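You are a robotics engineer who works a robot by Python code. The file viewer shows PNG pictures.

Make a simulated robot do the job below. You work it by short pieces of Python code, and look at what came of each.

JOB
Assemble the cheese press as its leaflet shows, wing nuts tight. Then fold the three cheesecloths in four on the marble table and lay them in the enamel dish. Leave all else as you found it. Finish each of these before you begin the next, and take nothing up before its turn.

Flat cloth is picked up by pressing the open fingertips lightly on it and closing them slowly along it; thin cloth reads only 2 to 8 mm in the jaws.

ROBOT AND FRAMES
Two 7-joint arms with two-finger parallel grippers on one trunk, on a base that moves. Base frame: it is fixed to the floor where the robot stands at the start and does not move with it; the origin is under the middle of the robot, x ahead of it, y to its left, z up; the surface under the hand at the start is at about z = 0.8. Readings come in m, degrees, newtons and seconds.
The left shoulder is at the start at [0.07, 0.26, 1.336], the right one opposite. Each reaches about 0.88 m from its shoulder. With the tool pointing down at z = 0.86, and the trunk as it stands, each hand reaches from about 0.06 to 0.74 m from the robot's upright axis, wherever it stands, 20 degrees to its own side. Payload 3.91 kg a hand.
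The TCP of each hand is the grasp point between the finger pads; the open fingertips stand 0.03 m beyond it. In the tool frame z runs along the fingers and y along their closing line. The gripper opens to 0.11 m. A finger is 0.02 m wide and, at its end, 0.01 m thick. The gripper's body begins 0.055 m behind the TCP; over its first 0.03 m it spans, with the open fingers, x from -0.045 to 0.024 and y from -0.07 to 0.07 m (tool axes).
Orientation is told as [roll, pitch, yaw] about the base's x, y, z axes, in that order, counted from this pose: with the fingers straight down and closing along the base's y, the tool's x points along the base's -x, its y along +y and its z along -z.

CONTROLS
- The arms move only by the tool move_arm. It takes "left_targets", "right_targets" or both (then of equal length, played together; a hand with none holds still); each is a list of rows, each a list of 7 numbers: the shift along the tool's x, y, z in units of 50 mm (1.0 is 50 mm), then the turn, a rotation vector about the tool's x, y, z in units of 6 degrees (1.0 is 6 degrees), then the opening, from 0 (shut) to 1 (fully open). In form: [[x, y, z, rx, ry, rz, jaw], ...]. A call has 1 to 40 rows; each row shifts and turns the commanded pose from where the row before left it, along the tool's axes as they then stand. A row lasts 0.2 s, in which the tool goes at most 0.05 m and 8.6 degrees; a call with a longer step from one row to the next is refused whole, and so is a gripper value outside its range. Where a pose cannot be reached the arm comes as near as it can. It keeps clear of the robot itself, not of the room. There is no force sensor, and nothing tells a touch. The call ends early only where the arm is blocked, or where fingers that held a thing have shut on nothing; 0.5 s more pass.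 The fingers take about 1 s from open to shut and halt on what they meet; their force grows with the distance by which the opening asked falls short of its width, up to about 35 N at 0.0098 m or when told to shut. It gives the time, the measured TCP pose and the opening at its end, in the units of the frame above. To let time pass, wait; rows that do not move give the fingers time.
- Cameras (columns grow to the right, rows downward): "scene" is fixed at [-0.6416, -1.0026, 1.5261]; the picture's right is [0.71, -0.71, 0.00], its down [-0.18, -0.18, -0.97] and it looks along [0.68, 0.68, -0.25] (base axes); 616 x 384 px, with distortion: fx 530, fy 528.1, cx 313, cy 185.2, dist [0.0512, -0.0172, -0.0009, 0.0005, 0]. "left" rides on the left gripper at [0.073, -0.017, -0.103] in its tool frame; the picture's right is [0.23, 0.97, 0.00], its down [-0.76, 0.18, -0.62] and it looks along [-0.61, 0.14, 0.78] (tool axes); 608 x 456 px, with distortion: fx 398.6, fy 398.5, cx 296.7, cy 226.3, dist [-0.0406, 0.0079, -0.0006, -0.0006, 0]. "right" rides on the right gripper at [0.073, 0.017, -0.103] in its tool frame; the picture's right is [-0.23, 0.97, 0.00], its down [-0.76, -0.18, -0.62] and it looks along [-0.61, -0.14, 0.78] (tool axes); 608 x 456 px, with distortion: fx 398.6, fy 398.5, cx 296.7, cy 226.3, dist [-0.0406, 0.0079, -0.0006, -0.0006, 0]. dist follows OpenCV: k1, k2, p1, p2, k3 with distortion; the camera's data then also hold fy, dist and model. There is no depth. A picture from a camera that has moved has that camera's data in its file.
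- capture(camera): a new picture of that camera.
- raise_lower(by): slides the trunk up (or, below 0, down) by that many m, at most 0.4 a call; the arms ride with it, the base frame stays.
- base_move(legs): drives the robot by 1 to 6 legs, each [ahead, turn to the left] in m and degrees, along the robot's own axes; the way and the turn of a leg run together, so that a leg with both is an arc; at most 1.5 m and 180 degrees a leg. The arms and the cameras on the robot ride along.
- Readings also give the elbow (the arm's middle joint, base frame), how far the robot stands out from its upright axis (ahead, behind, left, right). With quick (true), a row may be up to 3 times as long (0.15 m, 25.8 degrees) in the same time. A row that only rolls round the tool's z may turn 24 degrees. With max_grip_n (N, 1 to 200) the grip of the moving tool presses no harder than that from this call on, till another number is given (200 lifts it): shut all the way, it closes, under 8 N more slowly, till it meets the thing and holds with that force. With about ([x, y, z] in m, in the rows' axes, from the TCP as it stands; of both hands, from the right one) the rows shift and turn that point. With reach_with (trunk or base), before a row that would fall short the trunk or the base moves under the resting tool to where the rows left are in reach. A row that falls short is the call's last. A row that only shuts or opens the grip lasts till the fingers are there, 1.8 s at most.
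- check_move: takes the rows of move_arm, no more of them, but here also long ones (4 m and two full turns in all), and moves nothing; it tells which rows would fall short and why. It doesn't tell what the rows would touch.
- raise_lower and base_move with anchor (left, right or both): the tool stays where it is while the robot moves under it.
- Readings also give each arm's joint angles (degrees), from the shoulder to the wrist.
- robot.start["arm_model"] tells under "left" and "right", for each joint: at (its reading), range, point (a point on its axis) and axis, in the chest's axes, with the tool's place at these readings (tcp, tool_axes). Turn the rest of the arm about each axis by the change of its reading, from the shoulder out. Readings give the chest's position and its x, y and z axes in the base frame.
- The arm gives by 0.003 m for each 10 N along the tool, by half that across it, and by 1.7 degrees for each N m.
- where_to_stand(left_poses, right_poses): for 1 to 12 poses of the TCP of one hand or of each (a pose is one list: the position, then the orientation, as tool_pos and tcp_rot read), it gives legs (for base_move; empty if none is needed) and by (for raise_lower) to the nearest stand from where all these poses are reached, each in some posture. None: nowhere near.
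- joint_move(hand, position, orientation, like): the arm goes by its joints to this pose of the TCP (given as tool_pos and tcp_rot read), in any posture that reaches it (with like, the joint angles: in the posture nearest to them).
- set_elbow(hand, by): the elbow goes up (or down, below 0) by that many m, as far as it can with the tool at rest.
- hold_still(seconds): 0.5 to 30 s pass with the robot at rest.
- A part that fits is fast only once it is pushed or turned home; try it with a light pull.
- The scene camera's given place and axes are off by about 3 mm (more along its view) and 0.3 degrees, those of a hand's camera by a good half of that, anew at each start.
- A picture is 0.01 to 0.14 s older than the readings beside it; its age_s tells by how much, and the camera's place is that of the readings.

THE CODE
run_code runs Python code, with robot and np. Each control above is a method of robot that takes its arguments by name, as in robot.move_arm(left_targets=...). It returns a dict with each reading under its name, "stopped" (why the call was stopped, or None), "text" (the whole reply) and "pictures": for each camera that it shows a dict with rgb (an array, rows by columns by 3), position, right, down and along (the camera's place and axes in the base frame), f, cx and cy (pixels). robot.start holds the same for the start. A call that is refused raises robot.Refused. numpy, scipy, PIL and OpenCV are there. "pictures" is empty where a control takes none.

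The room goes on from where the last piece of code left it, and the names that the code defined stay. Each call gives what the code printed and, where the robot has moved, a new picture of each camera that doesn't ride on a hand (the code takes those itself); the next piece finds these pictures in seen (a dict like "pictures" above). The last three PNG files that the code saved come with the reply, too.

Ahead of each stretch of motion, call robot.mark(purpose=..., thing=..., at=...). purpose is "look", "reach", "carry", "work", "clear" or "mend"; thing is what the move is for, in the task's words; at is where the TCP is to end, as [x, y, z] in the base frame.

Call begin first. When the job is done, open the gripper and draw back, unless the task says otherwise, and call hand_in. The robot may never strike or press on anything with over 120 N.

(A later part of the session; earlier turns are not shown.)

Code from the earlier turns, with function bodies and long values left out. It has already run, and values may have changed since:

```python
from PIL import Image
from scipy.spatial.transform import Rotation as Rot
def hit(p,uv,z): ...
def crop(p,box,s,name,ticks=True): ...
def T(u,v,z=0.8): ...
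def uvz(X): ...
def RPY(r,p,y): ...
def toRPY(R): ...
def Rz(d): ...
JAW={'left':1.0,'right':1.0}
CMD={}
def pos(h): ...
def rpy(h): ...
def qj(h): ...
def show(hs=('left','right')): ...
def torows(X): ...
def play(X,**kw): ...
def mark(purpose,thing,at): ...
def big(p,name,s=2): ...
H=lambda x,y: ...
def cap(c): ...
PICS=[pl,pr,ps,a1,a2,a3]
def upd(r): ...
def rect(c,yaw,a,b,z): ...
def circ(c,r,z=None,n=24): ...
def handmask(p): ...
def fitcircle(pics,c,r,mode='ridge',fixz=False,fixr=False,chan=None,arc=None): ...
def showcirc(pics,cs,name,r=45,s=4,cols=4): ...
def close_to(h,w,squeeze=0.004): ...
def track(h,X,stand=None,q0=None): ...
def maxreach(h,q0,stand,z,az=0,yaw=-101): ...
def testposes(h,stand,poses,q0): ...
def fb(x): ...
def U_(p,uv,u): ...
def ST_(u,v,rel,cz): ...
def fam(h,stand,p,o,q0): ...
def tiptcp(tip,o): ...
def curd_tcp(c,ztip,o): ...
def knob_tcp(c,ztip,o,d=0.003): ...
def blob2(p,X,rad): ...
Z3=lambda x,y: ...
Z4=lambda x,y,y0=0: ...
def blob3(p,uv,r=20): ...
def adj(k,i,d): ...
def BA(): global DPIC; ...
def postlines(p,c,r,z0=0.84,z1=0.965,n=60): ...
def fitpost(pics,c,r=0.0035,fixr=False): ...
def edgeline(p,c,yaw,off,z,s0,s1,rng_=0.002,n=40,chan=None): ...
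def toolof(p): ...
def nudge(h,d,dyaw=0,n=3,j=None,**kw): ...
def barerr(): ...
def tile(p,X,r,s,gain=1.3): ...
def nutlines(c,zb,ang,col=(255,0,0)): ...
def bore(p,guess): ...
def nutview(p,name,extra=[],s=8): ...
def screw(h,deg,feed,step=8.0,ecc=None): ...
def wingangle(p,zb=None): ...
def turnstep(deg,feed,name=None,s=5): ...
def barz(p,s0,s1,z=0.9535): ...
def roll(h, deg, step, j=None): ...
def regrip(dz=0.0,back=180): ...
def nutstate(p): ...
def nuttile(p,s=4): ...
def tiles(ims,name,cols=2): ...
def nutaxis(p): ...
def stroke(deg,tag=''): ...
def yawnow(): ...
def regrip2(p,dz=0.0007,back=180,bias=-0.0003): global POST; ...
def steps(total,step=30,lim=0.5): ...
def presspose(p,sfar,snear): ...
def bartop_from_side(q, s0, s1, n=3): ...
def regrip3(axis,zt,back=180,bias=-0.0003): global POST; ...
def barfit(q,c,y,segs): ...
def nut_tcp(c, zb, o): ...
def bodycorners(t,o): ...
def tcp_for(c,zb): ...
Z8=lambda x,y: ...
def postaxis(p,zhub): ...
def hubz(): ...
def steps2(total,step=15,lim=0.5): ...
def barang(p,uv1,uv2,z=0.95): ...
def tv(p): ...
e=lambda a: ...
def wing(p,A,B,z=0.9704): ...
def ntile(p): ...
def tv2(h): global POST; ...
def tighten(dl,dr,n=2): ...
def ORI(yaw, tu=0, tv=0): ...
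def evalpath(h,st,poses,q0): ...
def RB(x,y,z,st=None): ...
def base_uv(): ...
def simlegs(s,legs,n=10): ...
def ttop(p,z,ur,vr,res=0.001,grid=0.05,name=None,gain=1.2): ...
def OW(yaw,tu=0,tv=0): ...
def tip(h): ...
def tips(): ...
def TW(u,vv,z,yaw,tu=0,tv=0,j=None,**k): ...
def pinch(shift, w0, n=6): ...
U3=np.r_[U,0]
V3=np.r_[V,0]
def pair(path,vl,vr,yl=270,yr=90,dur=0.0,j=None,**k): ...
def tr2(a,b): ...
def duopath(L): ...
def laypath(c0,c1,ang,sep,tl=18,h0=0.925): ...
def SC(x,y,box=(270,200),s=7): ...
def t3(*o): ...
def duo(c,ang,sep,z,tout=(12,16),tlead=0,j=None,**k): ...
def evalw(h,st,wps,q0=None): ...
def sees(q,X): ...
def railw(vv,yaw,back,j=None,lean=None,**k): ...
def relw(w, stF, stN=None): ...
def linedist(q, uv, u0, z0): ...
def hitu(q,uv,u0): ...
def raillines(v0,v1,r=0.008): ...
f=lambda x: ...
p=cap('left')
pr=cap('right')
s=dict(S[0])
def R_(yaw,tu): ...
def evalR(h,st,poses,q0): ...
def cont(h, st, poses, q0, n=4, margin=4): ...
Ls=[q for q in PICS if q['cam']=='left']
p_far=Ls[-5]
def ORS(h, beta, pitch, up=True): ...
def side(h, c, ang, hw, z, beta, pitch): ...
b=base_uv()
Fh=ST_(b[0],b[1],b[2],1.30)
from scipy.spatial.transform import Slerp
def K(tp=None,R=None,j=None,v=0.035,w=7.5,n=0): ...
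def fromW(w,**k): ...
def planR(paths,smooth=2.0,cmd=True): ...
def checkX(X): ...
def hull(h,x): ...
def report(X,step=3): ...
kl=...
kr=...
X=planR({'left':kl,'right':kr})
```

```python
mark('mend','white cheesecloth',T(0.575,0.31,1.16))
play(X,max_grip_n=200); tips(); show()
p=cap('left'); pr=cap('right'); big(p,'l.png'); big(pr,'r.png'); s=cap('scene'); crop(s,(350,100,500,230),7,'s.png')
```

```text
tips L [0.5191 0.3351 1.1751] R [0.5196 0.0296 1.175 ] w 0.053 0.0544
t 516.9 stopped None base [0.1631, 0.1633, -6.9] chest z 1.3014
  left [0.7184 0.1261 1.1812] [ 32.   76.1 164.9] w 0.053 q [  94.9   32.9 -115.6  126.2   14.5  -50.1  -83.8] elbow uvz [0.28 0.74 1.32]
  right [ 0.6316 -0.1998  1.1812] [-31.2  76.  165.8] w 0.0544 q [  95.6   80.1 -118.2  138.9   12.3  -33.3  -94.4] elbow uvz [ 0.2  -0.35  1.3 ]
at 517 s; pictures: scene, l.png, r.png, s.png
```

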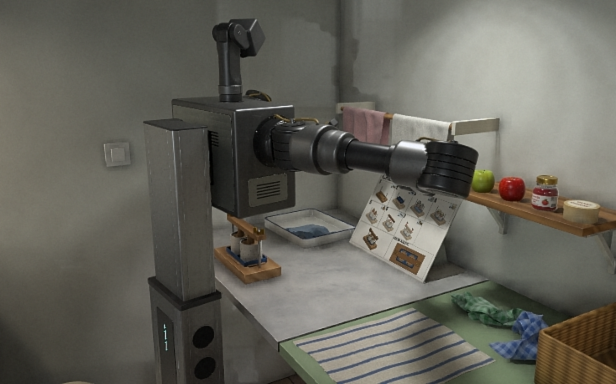

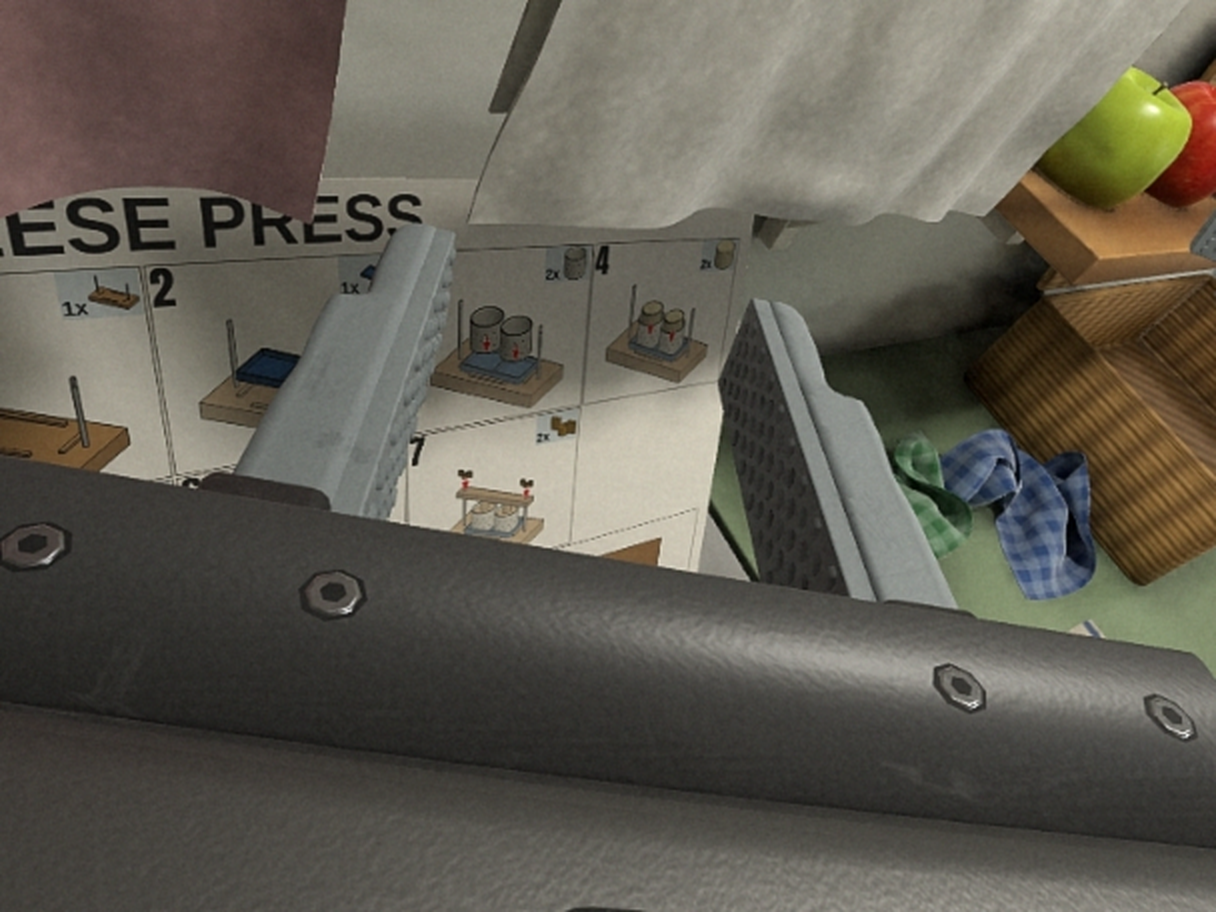

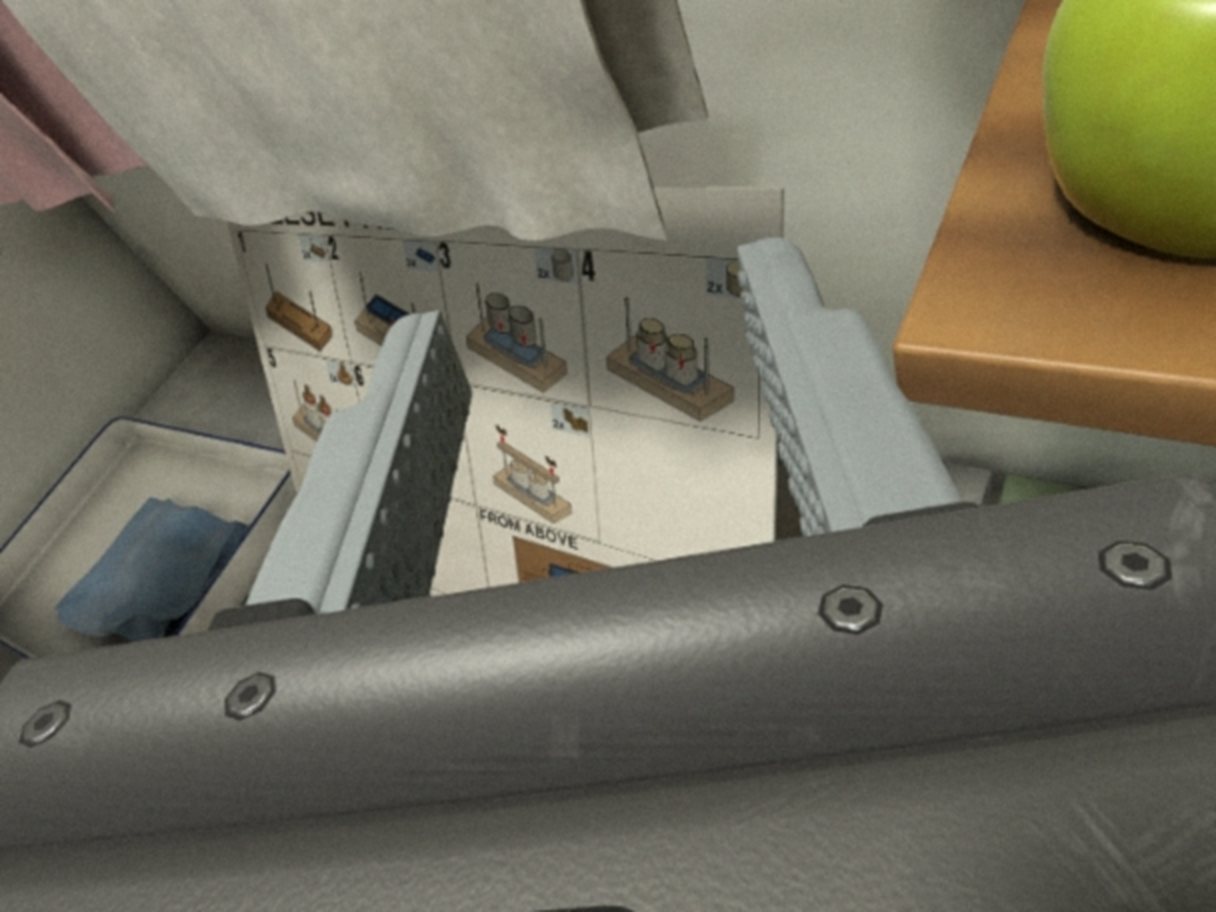

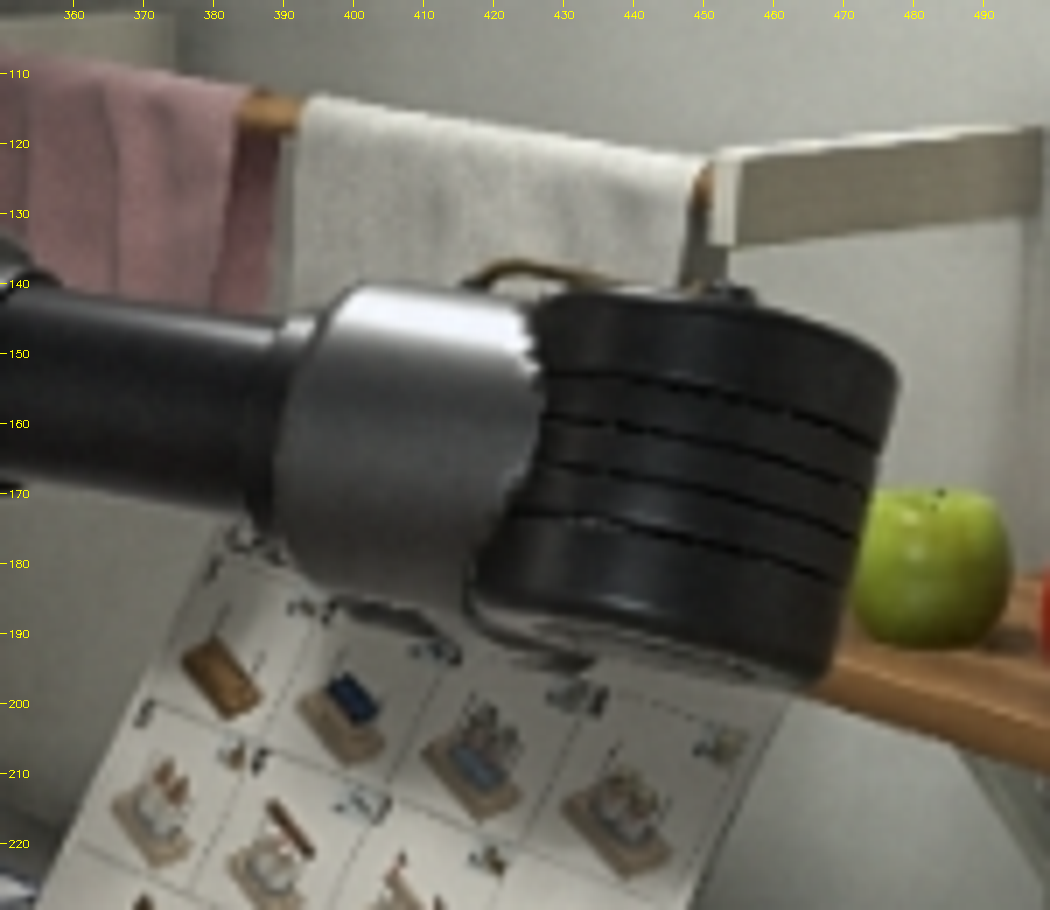

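```python
FLc=t3((p,H(469,221)),(pr,H(200,217))); FRc=t3((p,H(985,215)),(pr,H(667,238))); SH=t3((p,H(1092,262)),(pr,H(893,345)))
print('FL',FLc,'\nFR',FRc,'\nshelf',SH)
print('pink FR',t3((p,H(312,223)),(pr,H(112,208))))
for zb in (1.158,1.163): print('back L',uvz(hit(p,H(490,110),zb)),'back R',uvz(hit(pr,H(708,117),zb)))
print('edge up L',[hitu(p,H(*a),FLc[0][0]) for a in ((490,155),(505,115))],'R',[hitu(pr,H(*a),FRc[0][0]) for a in ((650,180),(637,130))])
print('apple',t3((p,H(1120,137)),(s,(482.3,180.7))),t3((p,H(1120,137)),(pr,H(1200,110))))
print('shelf front',uvz(hit(pr,H(1210,380),SH[0][2])),'shelf left',uvz(hit(pr,H(1025,5),SH[0][2])))
```

```text
FL (array([0.5975, 0.317 , 1.1293]), [0.001, 0.001]) 
FR (array([0.5919, 0.0626, 1.1318]), [0.0004, 0.0004]) 
shelf (array([ 0.564 , -0.0087,  1.1262]), [0.0007, 0.0007])
pink FR (array([0.5859, 0.3658, 1.1418]), [0.0003, 0.0003])
back L [0.6093 0.3135 1.158 ] back R [0.6099 0.0501 1.158 ]
back L [0.6014 0.3184 1.163 ] back R [0.6022 0.0455 1.163 ]
edge up L [array([0.5975, 0.3171, 1.1524]), array([0.5975, 0.3162, 1.1643])] R [array([0.5919, 0.0618, 1.1514]), array([0.5919, 0.0604, 1.1668])]
apple (array([ 0.6195, -0.0671,  1.1609]), [0.0007, 0.0007]) (array([ 0.6137, -0.0591,  1.1583]), [0.0044, 0.0044])
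shelf front [ 0.5652 -0.0698  1.1262] shelf left [ 0.7134 -0.0092  1.1262]
at 517 s; pictures: none, as the robot has not moved
```

```python
def hookpose(h,corner,D,w,beta,pitch,back=0.0,gap=0.004,dz=0.013):
    sg=1 if h=='left' else -1; R=ORS(h,beta,pitch)
    bt=T(corner[0]+D,corner[1]+sg*(gap-D*np.tan(np.radians(beta))),corner[2]+dz)
    c=R[:,1]*np.sign(R[:,1]@U3)
    return tuple(uvz(bt-w/2*c-back*R[:,2])),R
def shelfgap(X):
    out=[]
    for x in X:
        R=RPY(*x[3:6]); g=np.array([uvz(x[:3]+R@np.array([a,b_,c])) for a in np.linspace(-0.045,0.024,4) for b_ in np.linspace(-0.07,0.07,8) for c in (-0.055,-0.085,-0.12)])
        d=np.linalg.norm(np.maximum(0,np.c_[0.564-g[:,0],g[:,1]+0.009,np.maximum(g[:,2]-1.126,1.10-g[:,2])]),axis=1).min()
        out.append((d,np.linalg.norm(g-[0.62,-0.067,1.161],axis=1).min()-0.038))
    return np.array(out).min(0).round(4)
WF={'left':FLc[0],'right':FRc[0]}; DD={'left':0.022,'right':0.02}; BE,PI=35,8
paths={h:[K(*hookpose(h,WF[h],DD[h],0.09,BE,PI,back=0.05),0.82,v=0.025),K(*hookpose(h,WF[h],DD[h],0.09,BE,PI),0.82,v=0.014)] for h in WF}
X=planR(paths); print('shelf, apple gap',shelfgap(X['right'])); report(X)
mark('reach','white cheesecloth',X['left'][-1,:3])
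if checkX(X) and shelfgap(X['right']).min()>0.004:
    play(X); tips()
p=cap('left'); pr=cap('right'); big(p,'l.png'); big(pr,'r.png')
```

```text
shelf, apple gap [0.0166 0.0555]
left hand u 0.378 0.627 v 0.224 0.455 z min 1.105 | elbow u max 0.32 v 0.68 0.74 ik 0.0
right hand u 0.378 0.619 v -0.09 0.155 z min 1.108 | elbow u max 0.3 v -0.35 -0.29 ik 0.0
8 rows: every row is in reach
tips L [0.5929 0.2686 1.1458] R [0.5859 0.1096 1.1487] w 0.0898 0.0894
at 519 s; pictures: scene, l.png, r.png
```

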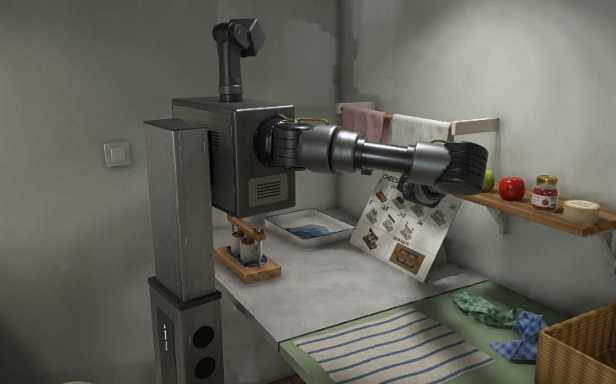

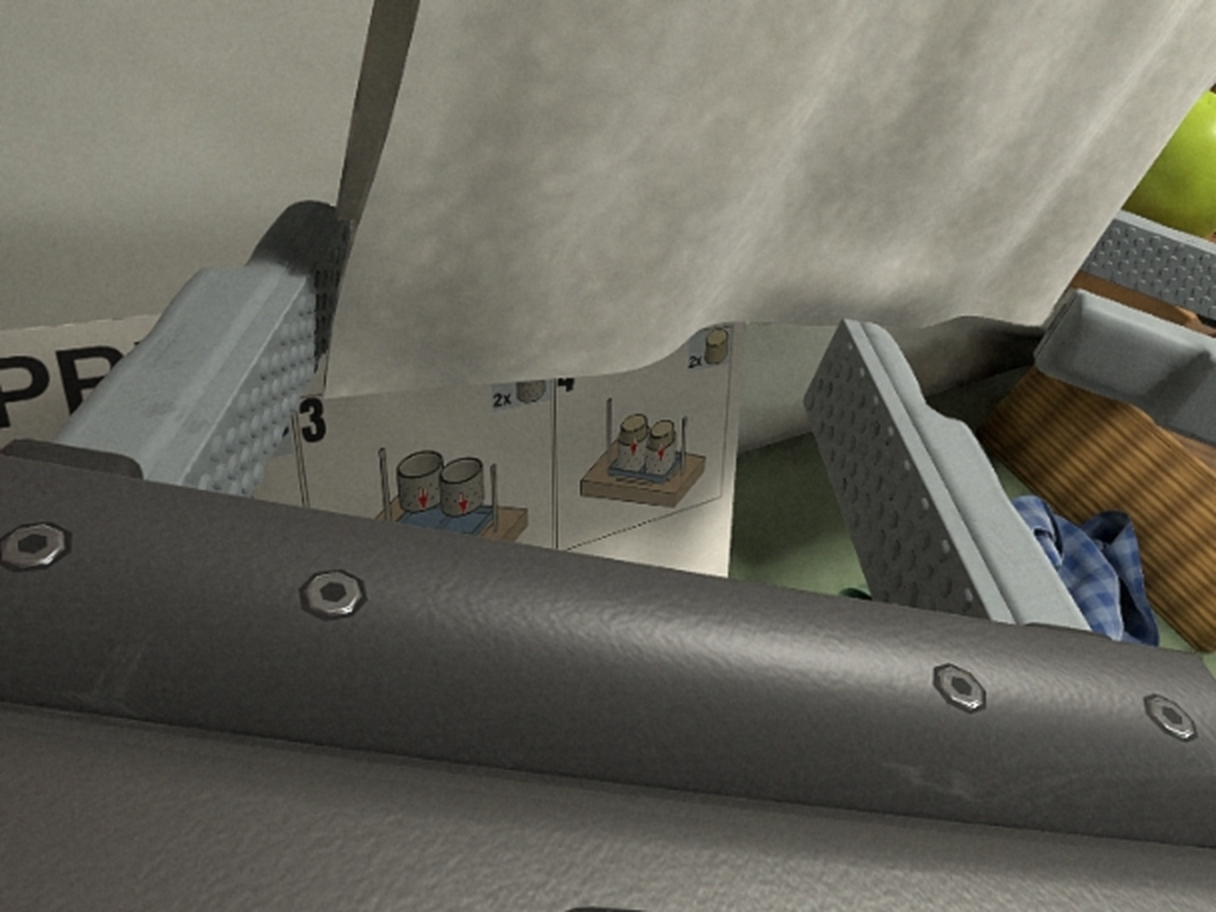

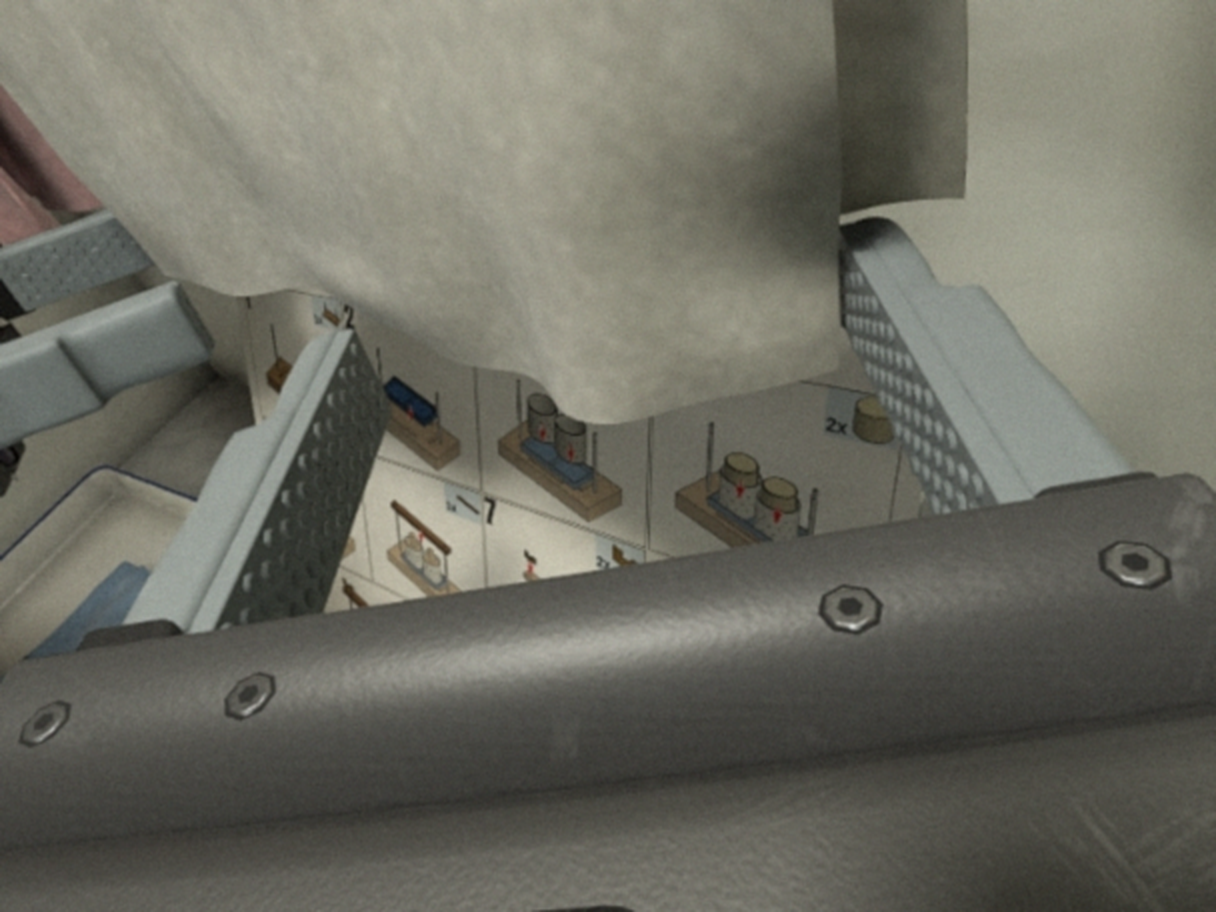

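```python
mark('work','white cheesecloth',T(0.57,0.313,1.148))
tl=tip('left'); tr_=tip('right')
pinch({'left':0.001*U3+(0.296-0.270)*V3-[0,0,0.002],'right':0.002*U3+(0.083-0.109)*V3-[0,0,0.002]},0.09,8); tips()
p=cap('left'); pr=cap('right'); big(p,'l.png'); big(pr,'r.png')
```

```text
tips L [0.5949 0.2934 1.1444] R [0.5886 0.0839 1.1469] w 0.002 0.0027
at 522 s; pictures: scene, l.png, r.png
```

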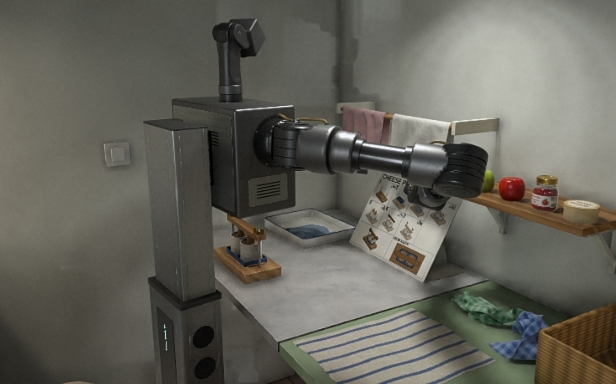

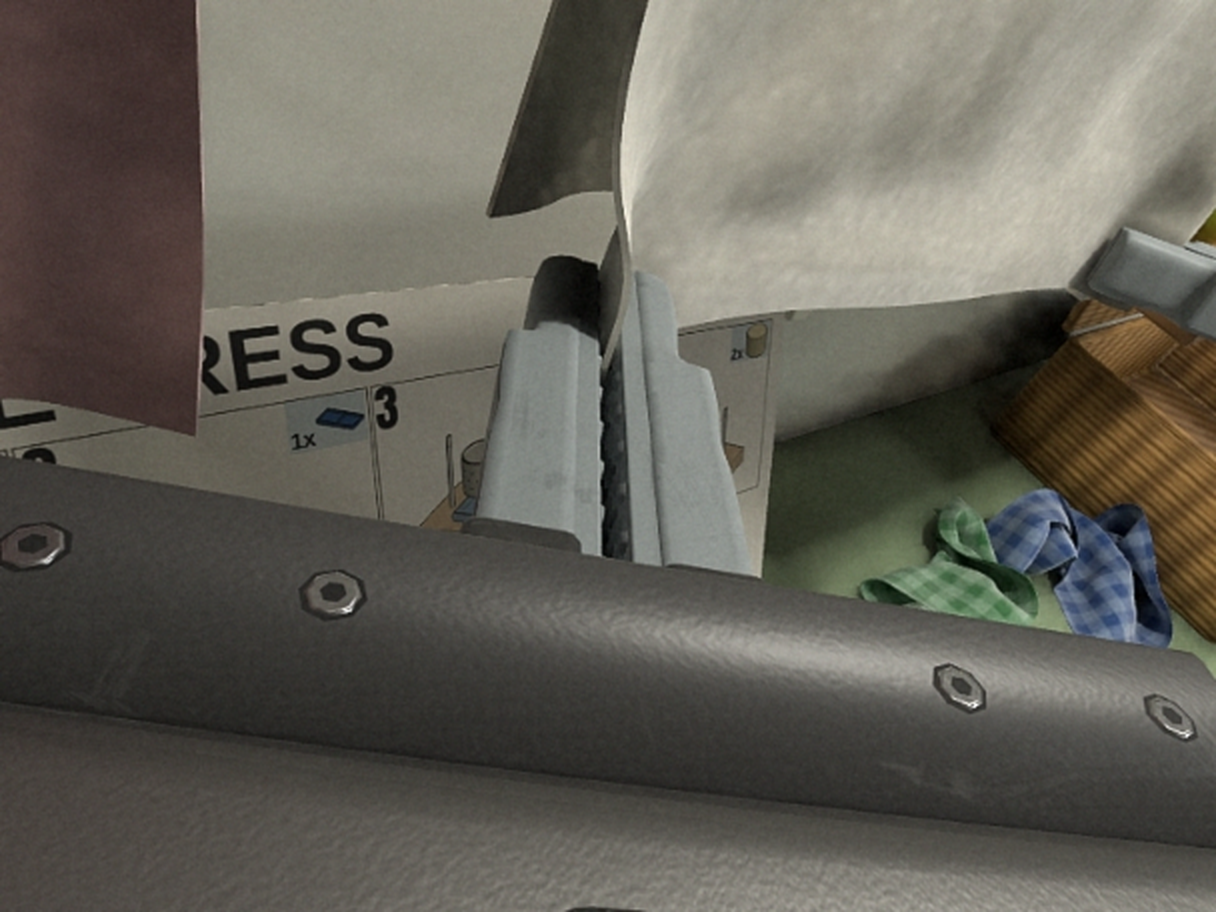

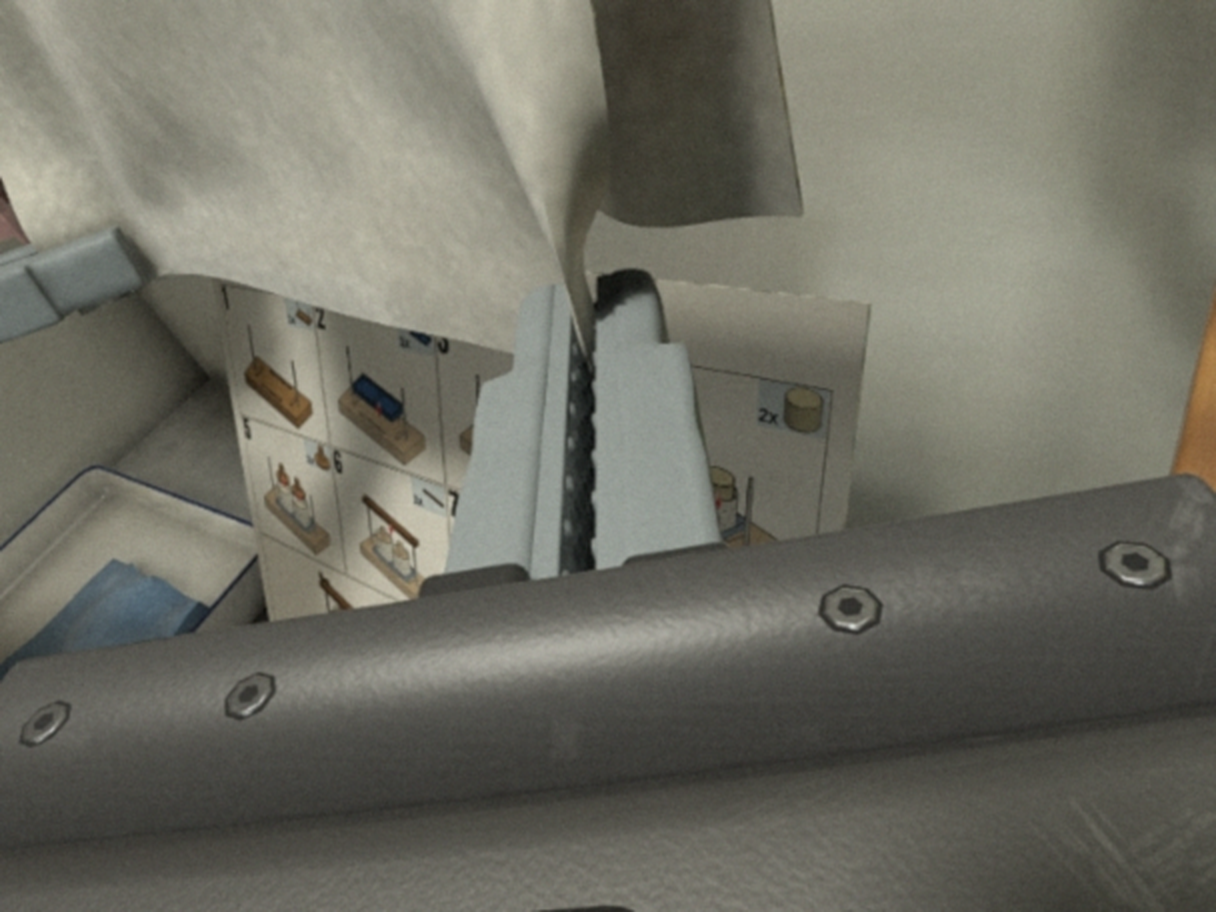

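```python
HW=0.104; VC=(tip('left')[1]+tip('right')[1])/2
def sidepath(keys,hw=None,j=None):
    hw=HW if hw is None else hw
    return {h:[K(*side(h,c,ang,hw,z,be,pi_),j,v=sp) for c,ang,z,be,pi_,sp in keys] for h in ('left','right')}
X=planR(sidepath([((0.53,VC),0,1.175,38,22,0.022),((0.44,VC),0,1.30,42,55,0.03),((0.355,VC+0.005),0,1.46,38,82,0.028)]))
report(X); print(shelfgap(X['right']))
mark('carry','white cheesecloth',X['left'][-1,:3])
if checkX(X):
    play(X); tips()
    r=upd(robot.base_move(legs=[[-0.06,0]])); CMD.clear(); print(r['stopped'],base_uv()); tips(); show()
p=cap('left'); pr=cap('right'); big(p,'l.png'); big(pr,'r.png')
```

```text
left hand u 0.292 0.602 v 0.285 0.429 z min 1.103 | elbow u max 0.31 v 0.68 0.71 ik 0.0
right hand u 0.292 0.595 v -0.051 0.098 z min 1.106 | elbow u max 0.29 v -0.33 -0.28 ik 0.0
[0.0084 0.0359]
17 rows: every row is in reach
tips L [0.3546 0.2975 1.4606] R [0.3545 0.0903 1.4603] w 0.002 0.0027
None [-0.1091  0.2403  8.2   ]
tips L [0.2933 0.289  1.4611] R [0.2938 0.0823 1.4608] w 0.002 0.0027
t 527.7 stopped None base [0.1068, 0.1754, -6.8] chest z 1.3004
  left [0.5096 0.1369 1.4845] [ 38.    8.1 165.2] w 0.002 q [145.   25.3 -95.4  99.1 -42.9  50.3  13.5] elbow uvz [0.11 0.67 1.59]
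  right [ 0.4471 -0.0985  1.4843] [-37.8   8.2 165.3] w 0.0027 q [153.9  52.5 -94.2 110.3 -68.5  55.4   3.9] elbow uvz [ 0.15 -0.27  1.53]
at 528 s; pictures: scene, l.png, r.png
```

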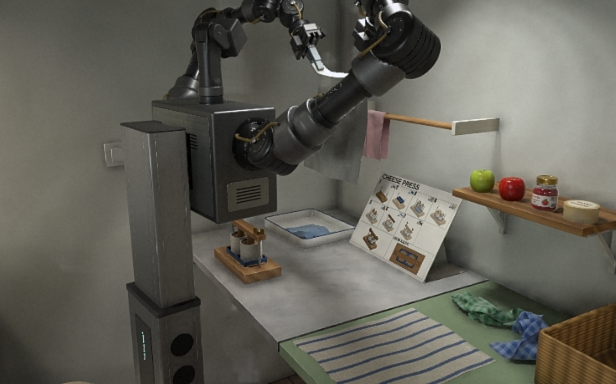

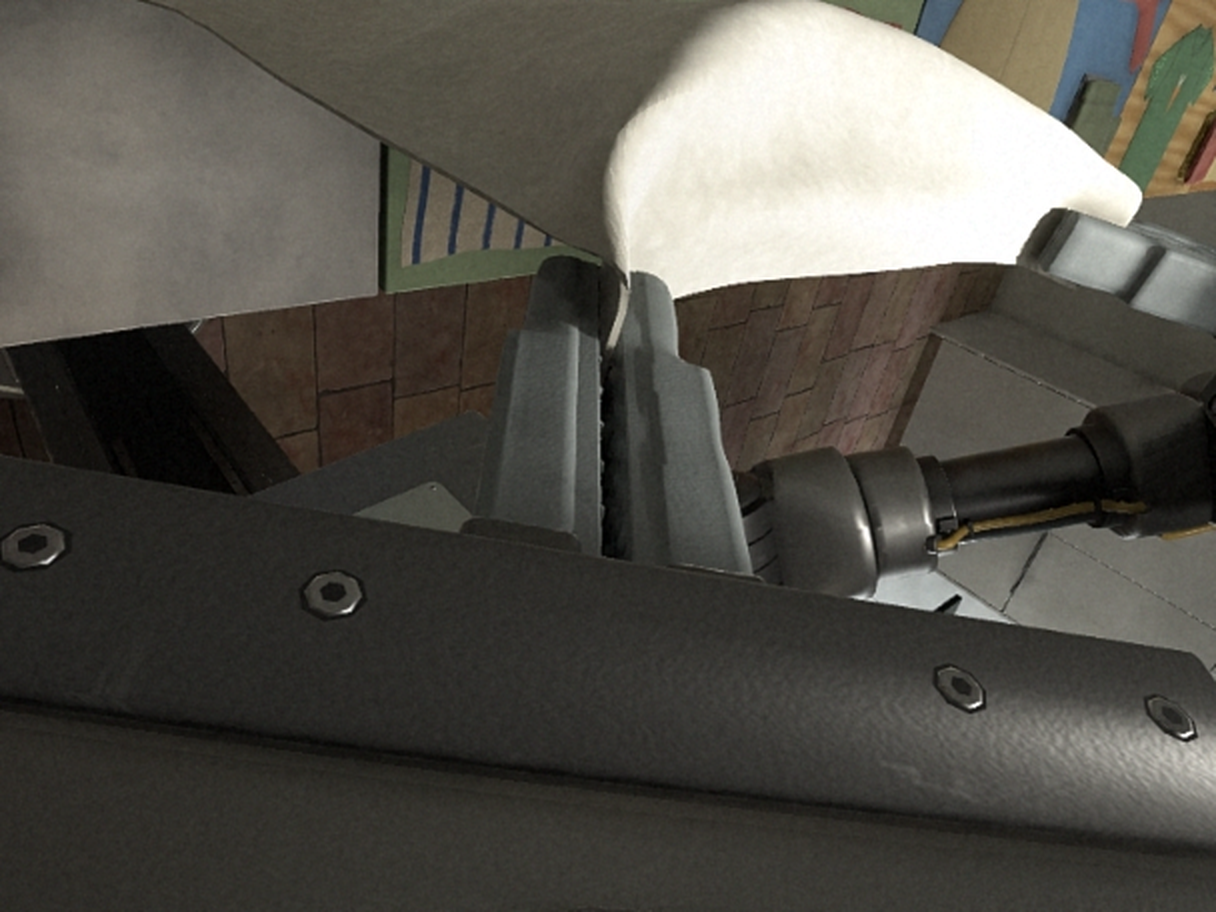

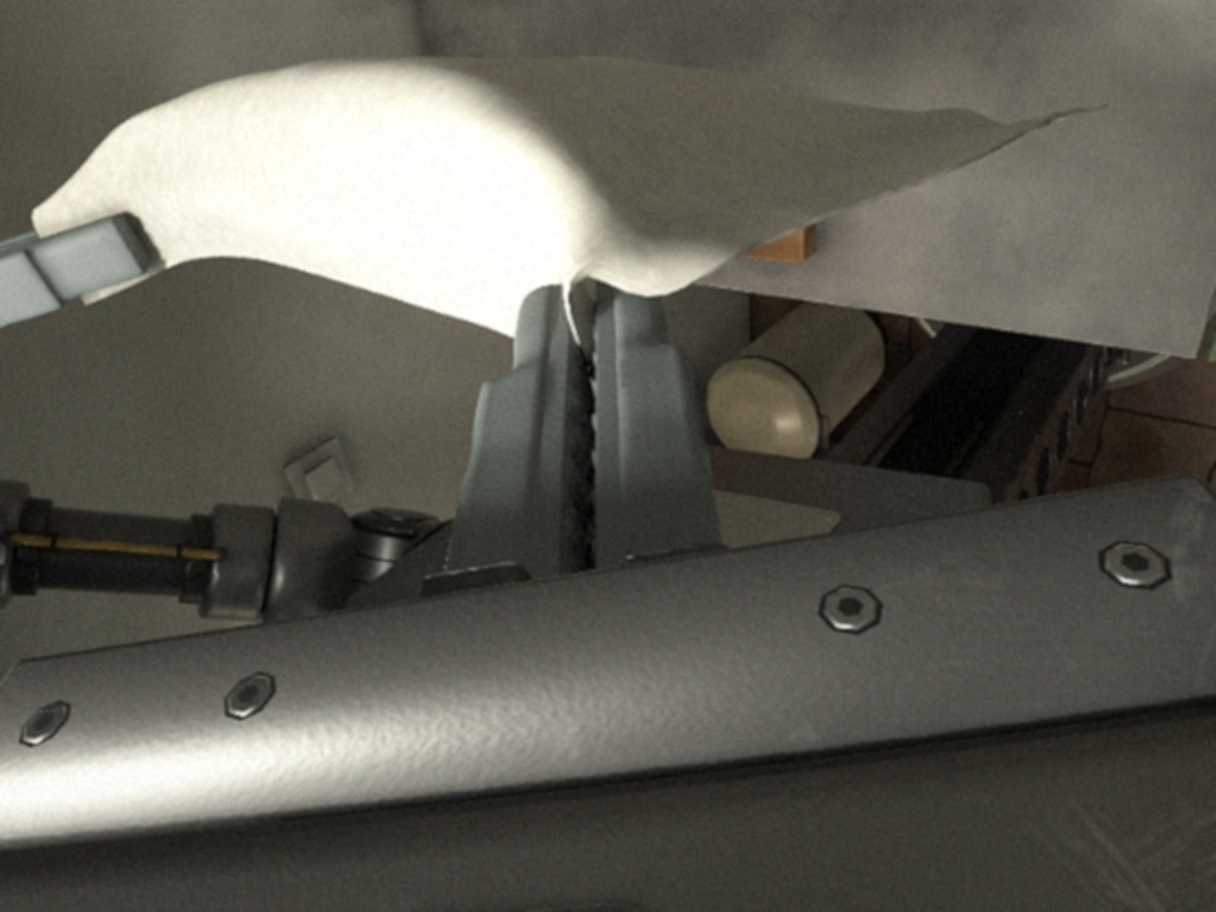

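```python
print(base_uv(), tips())
```

```text
tips L [0.2933 0.289  1.4611] R [0.2938 0.0823 1.4608] w 0.002 0.0027
[-0.1091  0.2403  8.2   ] None
at 528 s; pictures: none, as the robot has not moved
```

```python
s=cap('scene'); l=cap('left'); r=cap('right')
Image.fromarray(s['rgb']).resize((1232,768),Image.LANCZOS).save('s.png')
Image.fromarray(np.hstack([l['rgb'],r['rgb']])).save('l.png')
print(qj('left'),qj('right'),JAW,CMD)
```

```text
[145.   25.3 -95.4  99.1 -42.9  50.3  13.5] [153.9  52.5 -94.2 110.3 -68.5  55.4   3.9] {'left': 0.0, 'right': 0.0} {}
at 532 s; pictures: s.png, l.png
```

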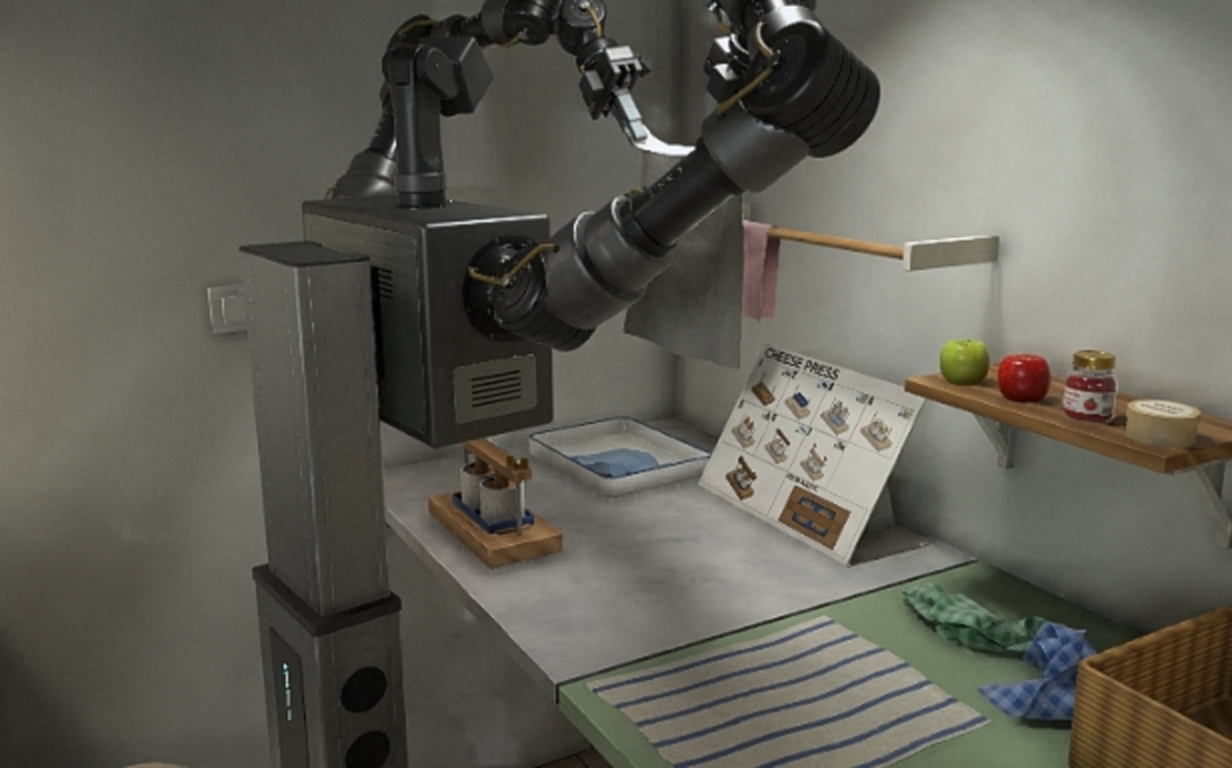

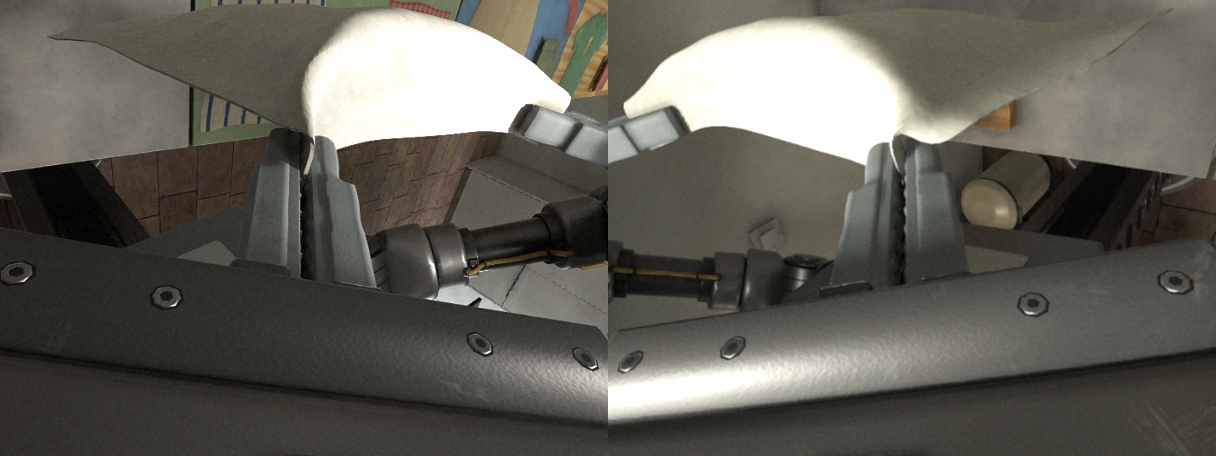

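```python
print(t3((l,(50,37)),(s,(312,166))))
print(t3((r,(564,10)),(s,(369,183.5))))
crop(s,(290,60,400,200),6,'s.png')
```

```text
(array([0.2833, 0.3123, 1.1698]), [0.0005, 0.0005])
(array([0.3082, 0.047 , 1.1685]), [0.0011, 0.0011])
at 532 s; pictures: s.png
```

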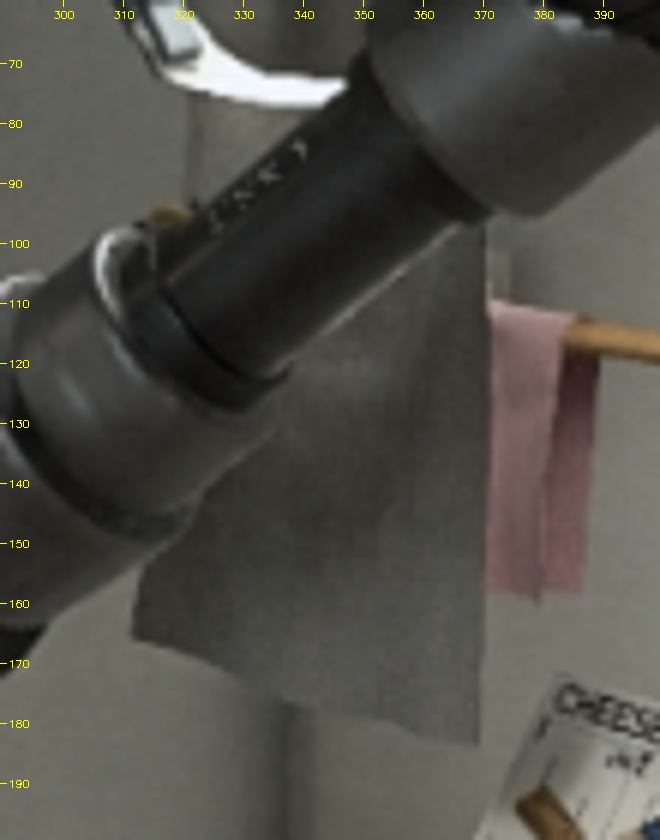

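```python
C=np.array([0.36,0.245]); A=e(8)
mark('carry','white cheesecloth',T(*(C-0.10*A),1.135))
r_=upd(robot.raise_lower(by=-0.145)); CMD.clear(); print(r_['stopped']); tips()
keys=[(C-0.10*A,8,1.108,35,88,0.035),(C-0.055*A,8,1.072,35,88,0.018),(C+0.095*A,8,0.945,35,80,0.022)]
X=planR(sidepath(keys),smooth=2.0)
ok=checkX(X); report(X)
```

```text
None
tips L [0.2948 0.2889 1.3165] R [0.2955 0.0824 1.3163] w 0.002 0.0027
21 rows: every row is in reach
left hand u 0.189 0.513 v 0.281 0.495 z min 0.938 | elbow u max 0.23 v 0.67 0.73 ik 0.0
right hand u 0.228 0.57 v -0.046 0.165 z min 0.938 | elbow u max 0.31 v -0.28 -0.21 ik 0.0
at 535 s; pictures: scene
```

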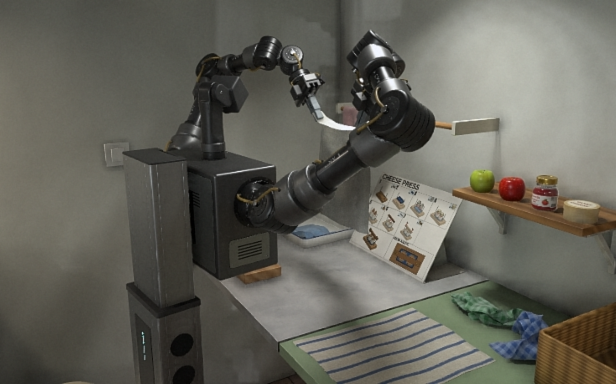

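```python
x=X['right'][-1]; print(hull('right',x).round(3))
tr=track('right',X['right'][::3]); print([uvz(p).round(3) for p in tr[-1][2]])
```

```text
[[0.405 0.155 1.045]
 [0.403 0.137 1.07 ]
 [0.434 0.043 0.966]
 [0.432 0.026 0.99 ]
 [0.472 0.164 1.057]
 [0.47  0.147 1.082]
 [0.502 0.053 0.978]
 [0.5   0.035 1.002]
 [0.524 0.088 1.061]
 [0.522 0.067 1.089]
 [0.531 0.06  1.041]
 [0.529 0.039 1.07 ]
 [0.563 0.093 1.068]
 [0.561 0.073 1.096]
 [0.57  0.065 1.048]
 [0.568 0.045 1.077]
 [0.457 0.162 0.949]
 [0.461 0.146 0.938]
 [0.476 0.165 0.952]
 [0.48  0.149 0.941]]
[array([-0.015,  0.06 ,  1.155]), array([-0.004, -0.011,  1.155]), array([ 0.085, -0.078,  1.177]), array([ 0.311, -0.212,  1.222]), array([ 0.43 , -0.013,  1.184]), array([0.455, 0.026, 1.122]), array([0.458, 0.058, 1.078])]
at 535 s; pictures: none, as the robot has not moved
```

```python
mark('work','white cheesecloth',T(*(C+0.095*A),0.975))
print(play(X)); tips()
s=cap('scene'); l=cap('left'); r=cap('right')
Image.fromarray(np.hstack([l['rgb'],r['rgb']])).save('l.png')
crop(s,(240,180,460,340),5,'s.png')
```

```text
True
tips L [0.4399 0.3617 0.9443] R [0.4691 0.1551 0.9438] w 0.002 0.0027
at 540 s; pictures: scene, l.png, s.png
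```

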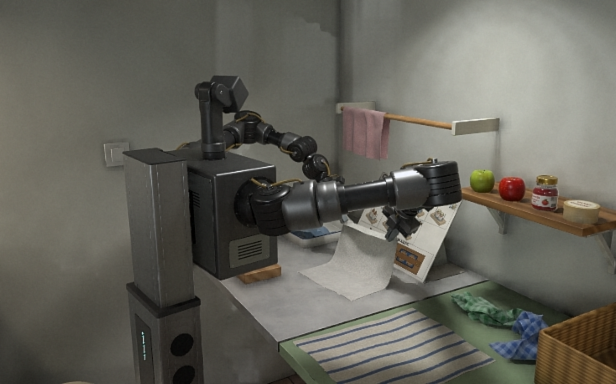

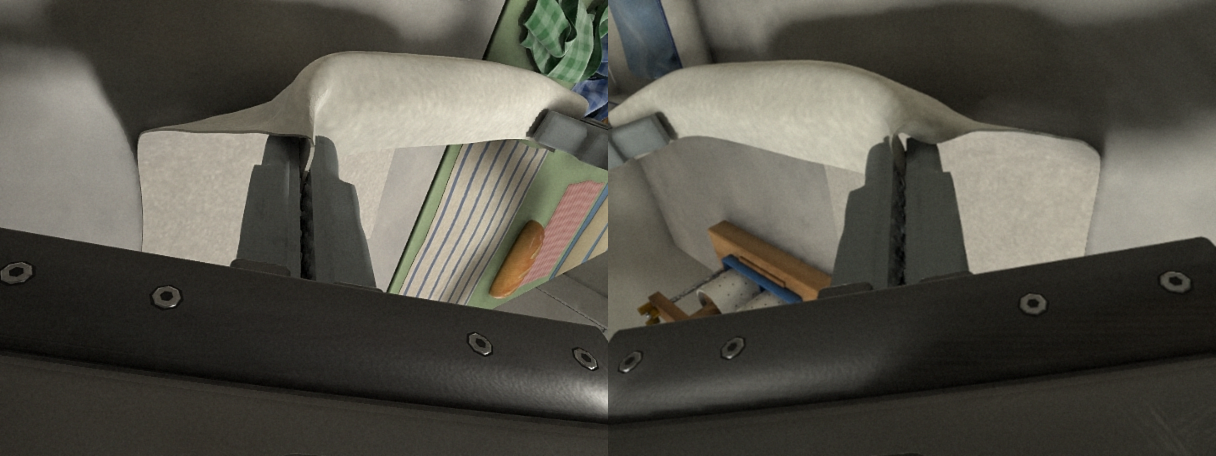

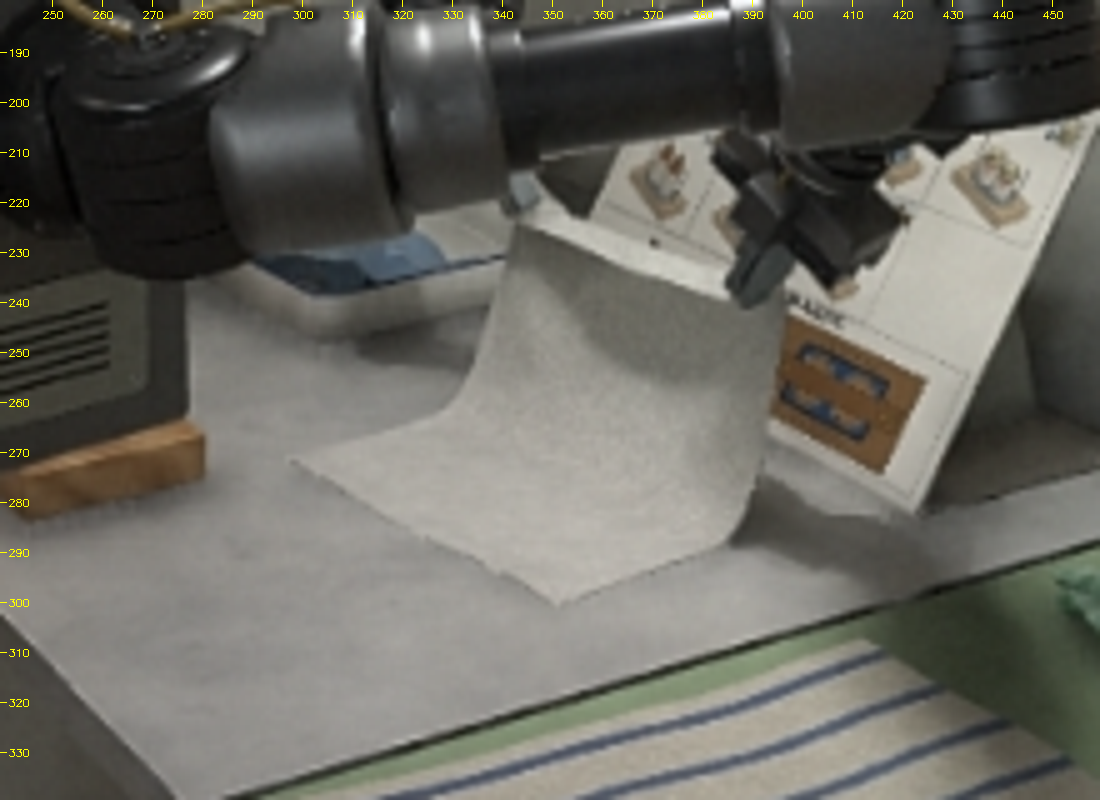

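```python
for uv in [(297.5,271.5),(351,300.3),(385.5,288.5),(329,262)]: print(uv,hitu(s,uv,0.802))
for uv in [(143,250),(142,200),(140,150),(395,150),(380,225)]: print('L',uv,hitu(l,uv,0.802))
for uv in [(1086-608,252),(1095-608,190),(1100-608,160),(826-608,168),(835-608,235)]: print('R',uv,hitu(r,uv,0.802))
a=ttop(l,0.802,(0.2,0.55),(0.05,0.45),0.0008); b=ttop(r,0.802,(0.2,0.55),(0.05,0.45),0.0008); c=ttop(s,0.802,(0.2,0.55),(0.05,0.45),0.0008)
Image.fromarray(np.hstack([a,b,c])).save('l.png')
```

```text
(297.5, 271.5) [0.802 1.379 0.292]
(351, 300.3) [0.802  0.8381 0.3483]
(385.5, 288.5) [0.802  0.5778 0.5179]
(329, 262) [0.802  1.0405 0.473 ]
L (143, 250) [0.802  0.6438 1.5368]
L (142, 200) [0.802  0.6951 1.6959]
L (140, 150) [0.802  0.7761 1.9557]
L (395, 150) [0.802  1.8438 2.038 ]
L (380, 225) [0.802  1.149  1.5147]
R (478, 252) [0.802  0.0333 1.4298]
R (487, 190) [0.802  0.0057 1.5706]
R (492, 160) [ 0.802  -0.0124  1.6687]
R (218, 168) [ 0.802  -0.3368  1.4126]
R (227, 235) [ 0.802  -0.2074  1.299 ]
at 540 s; pictures: l.png
```

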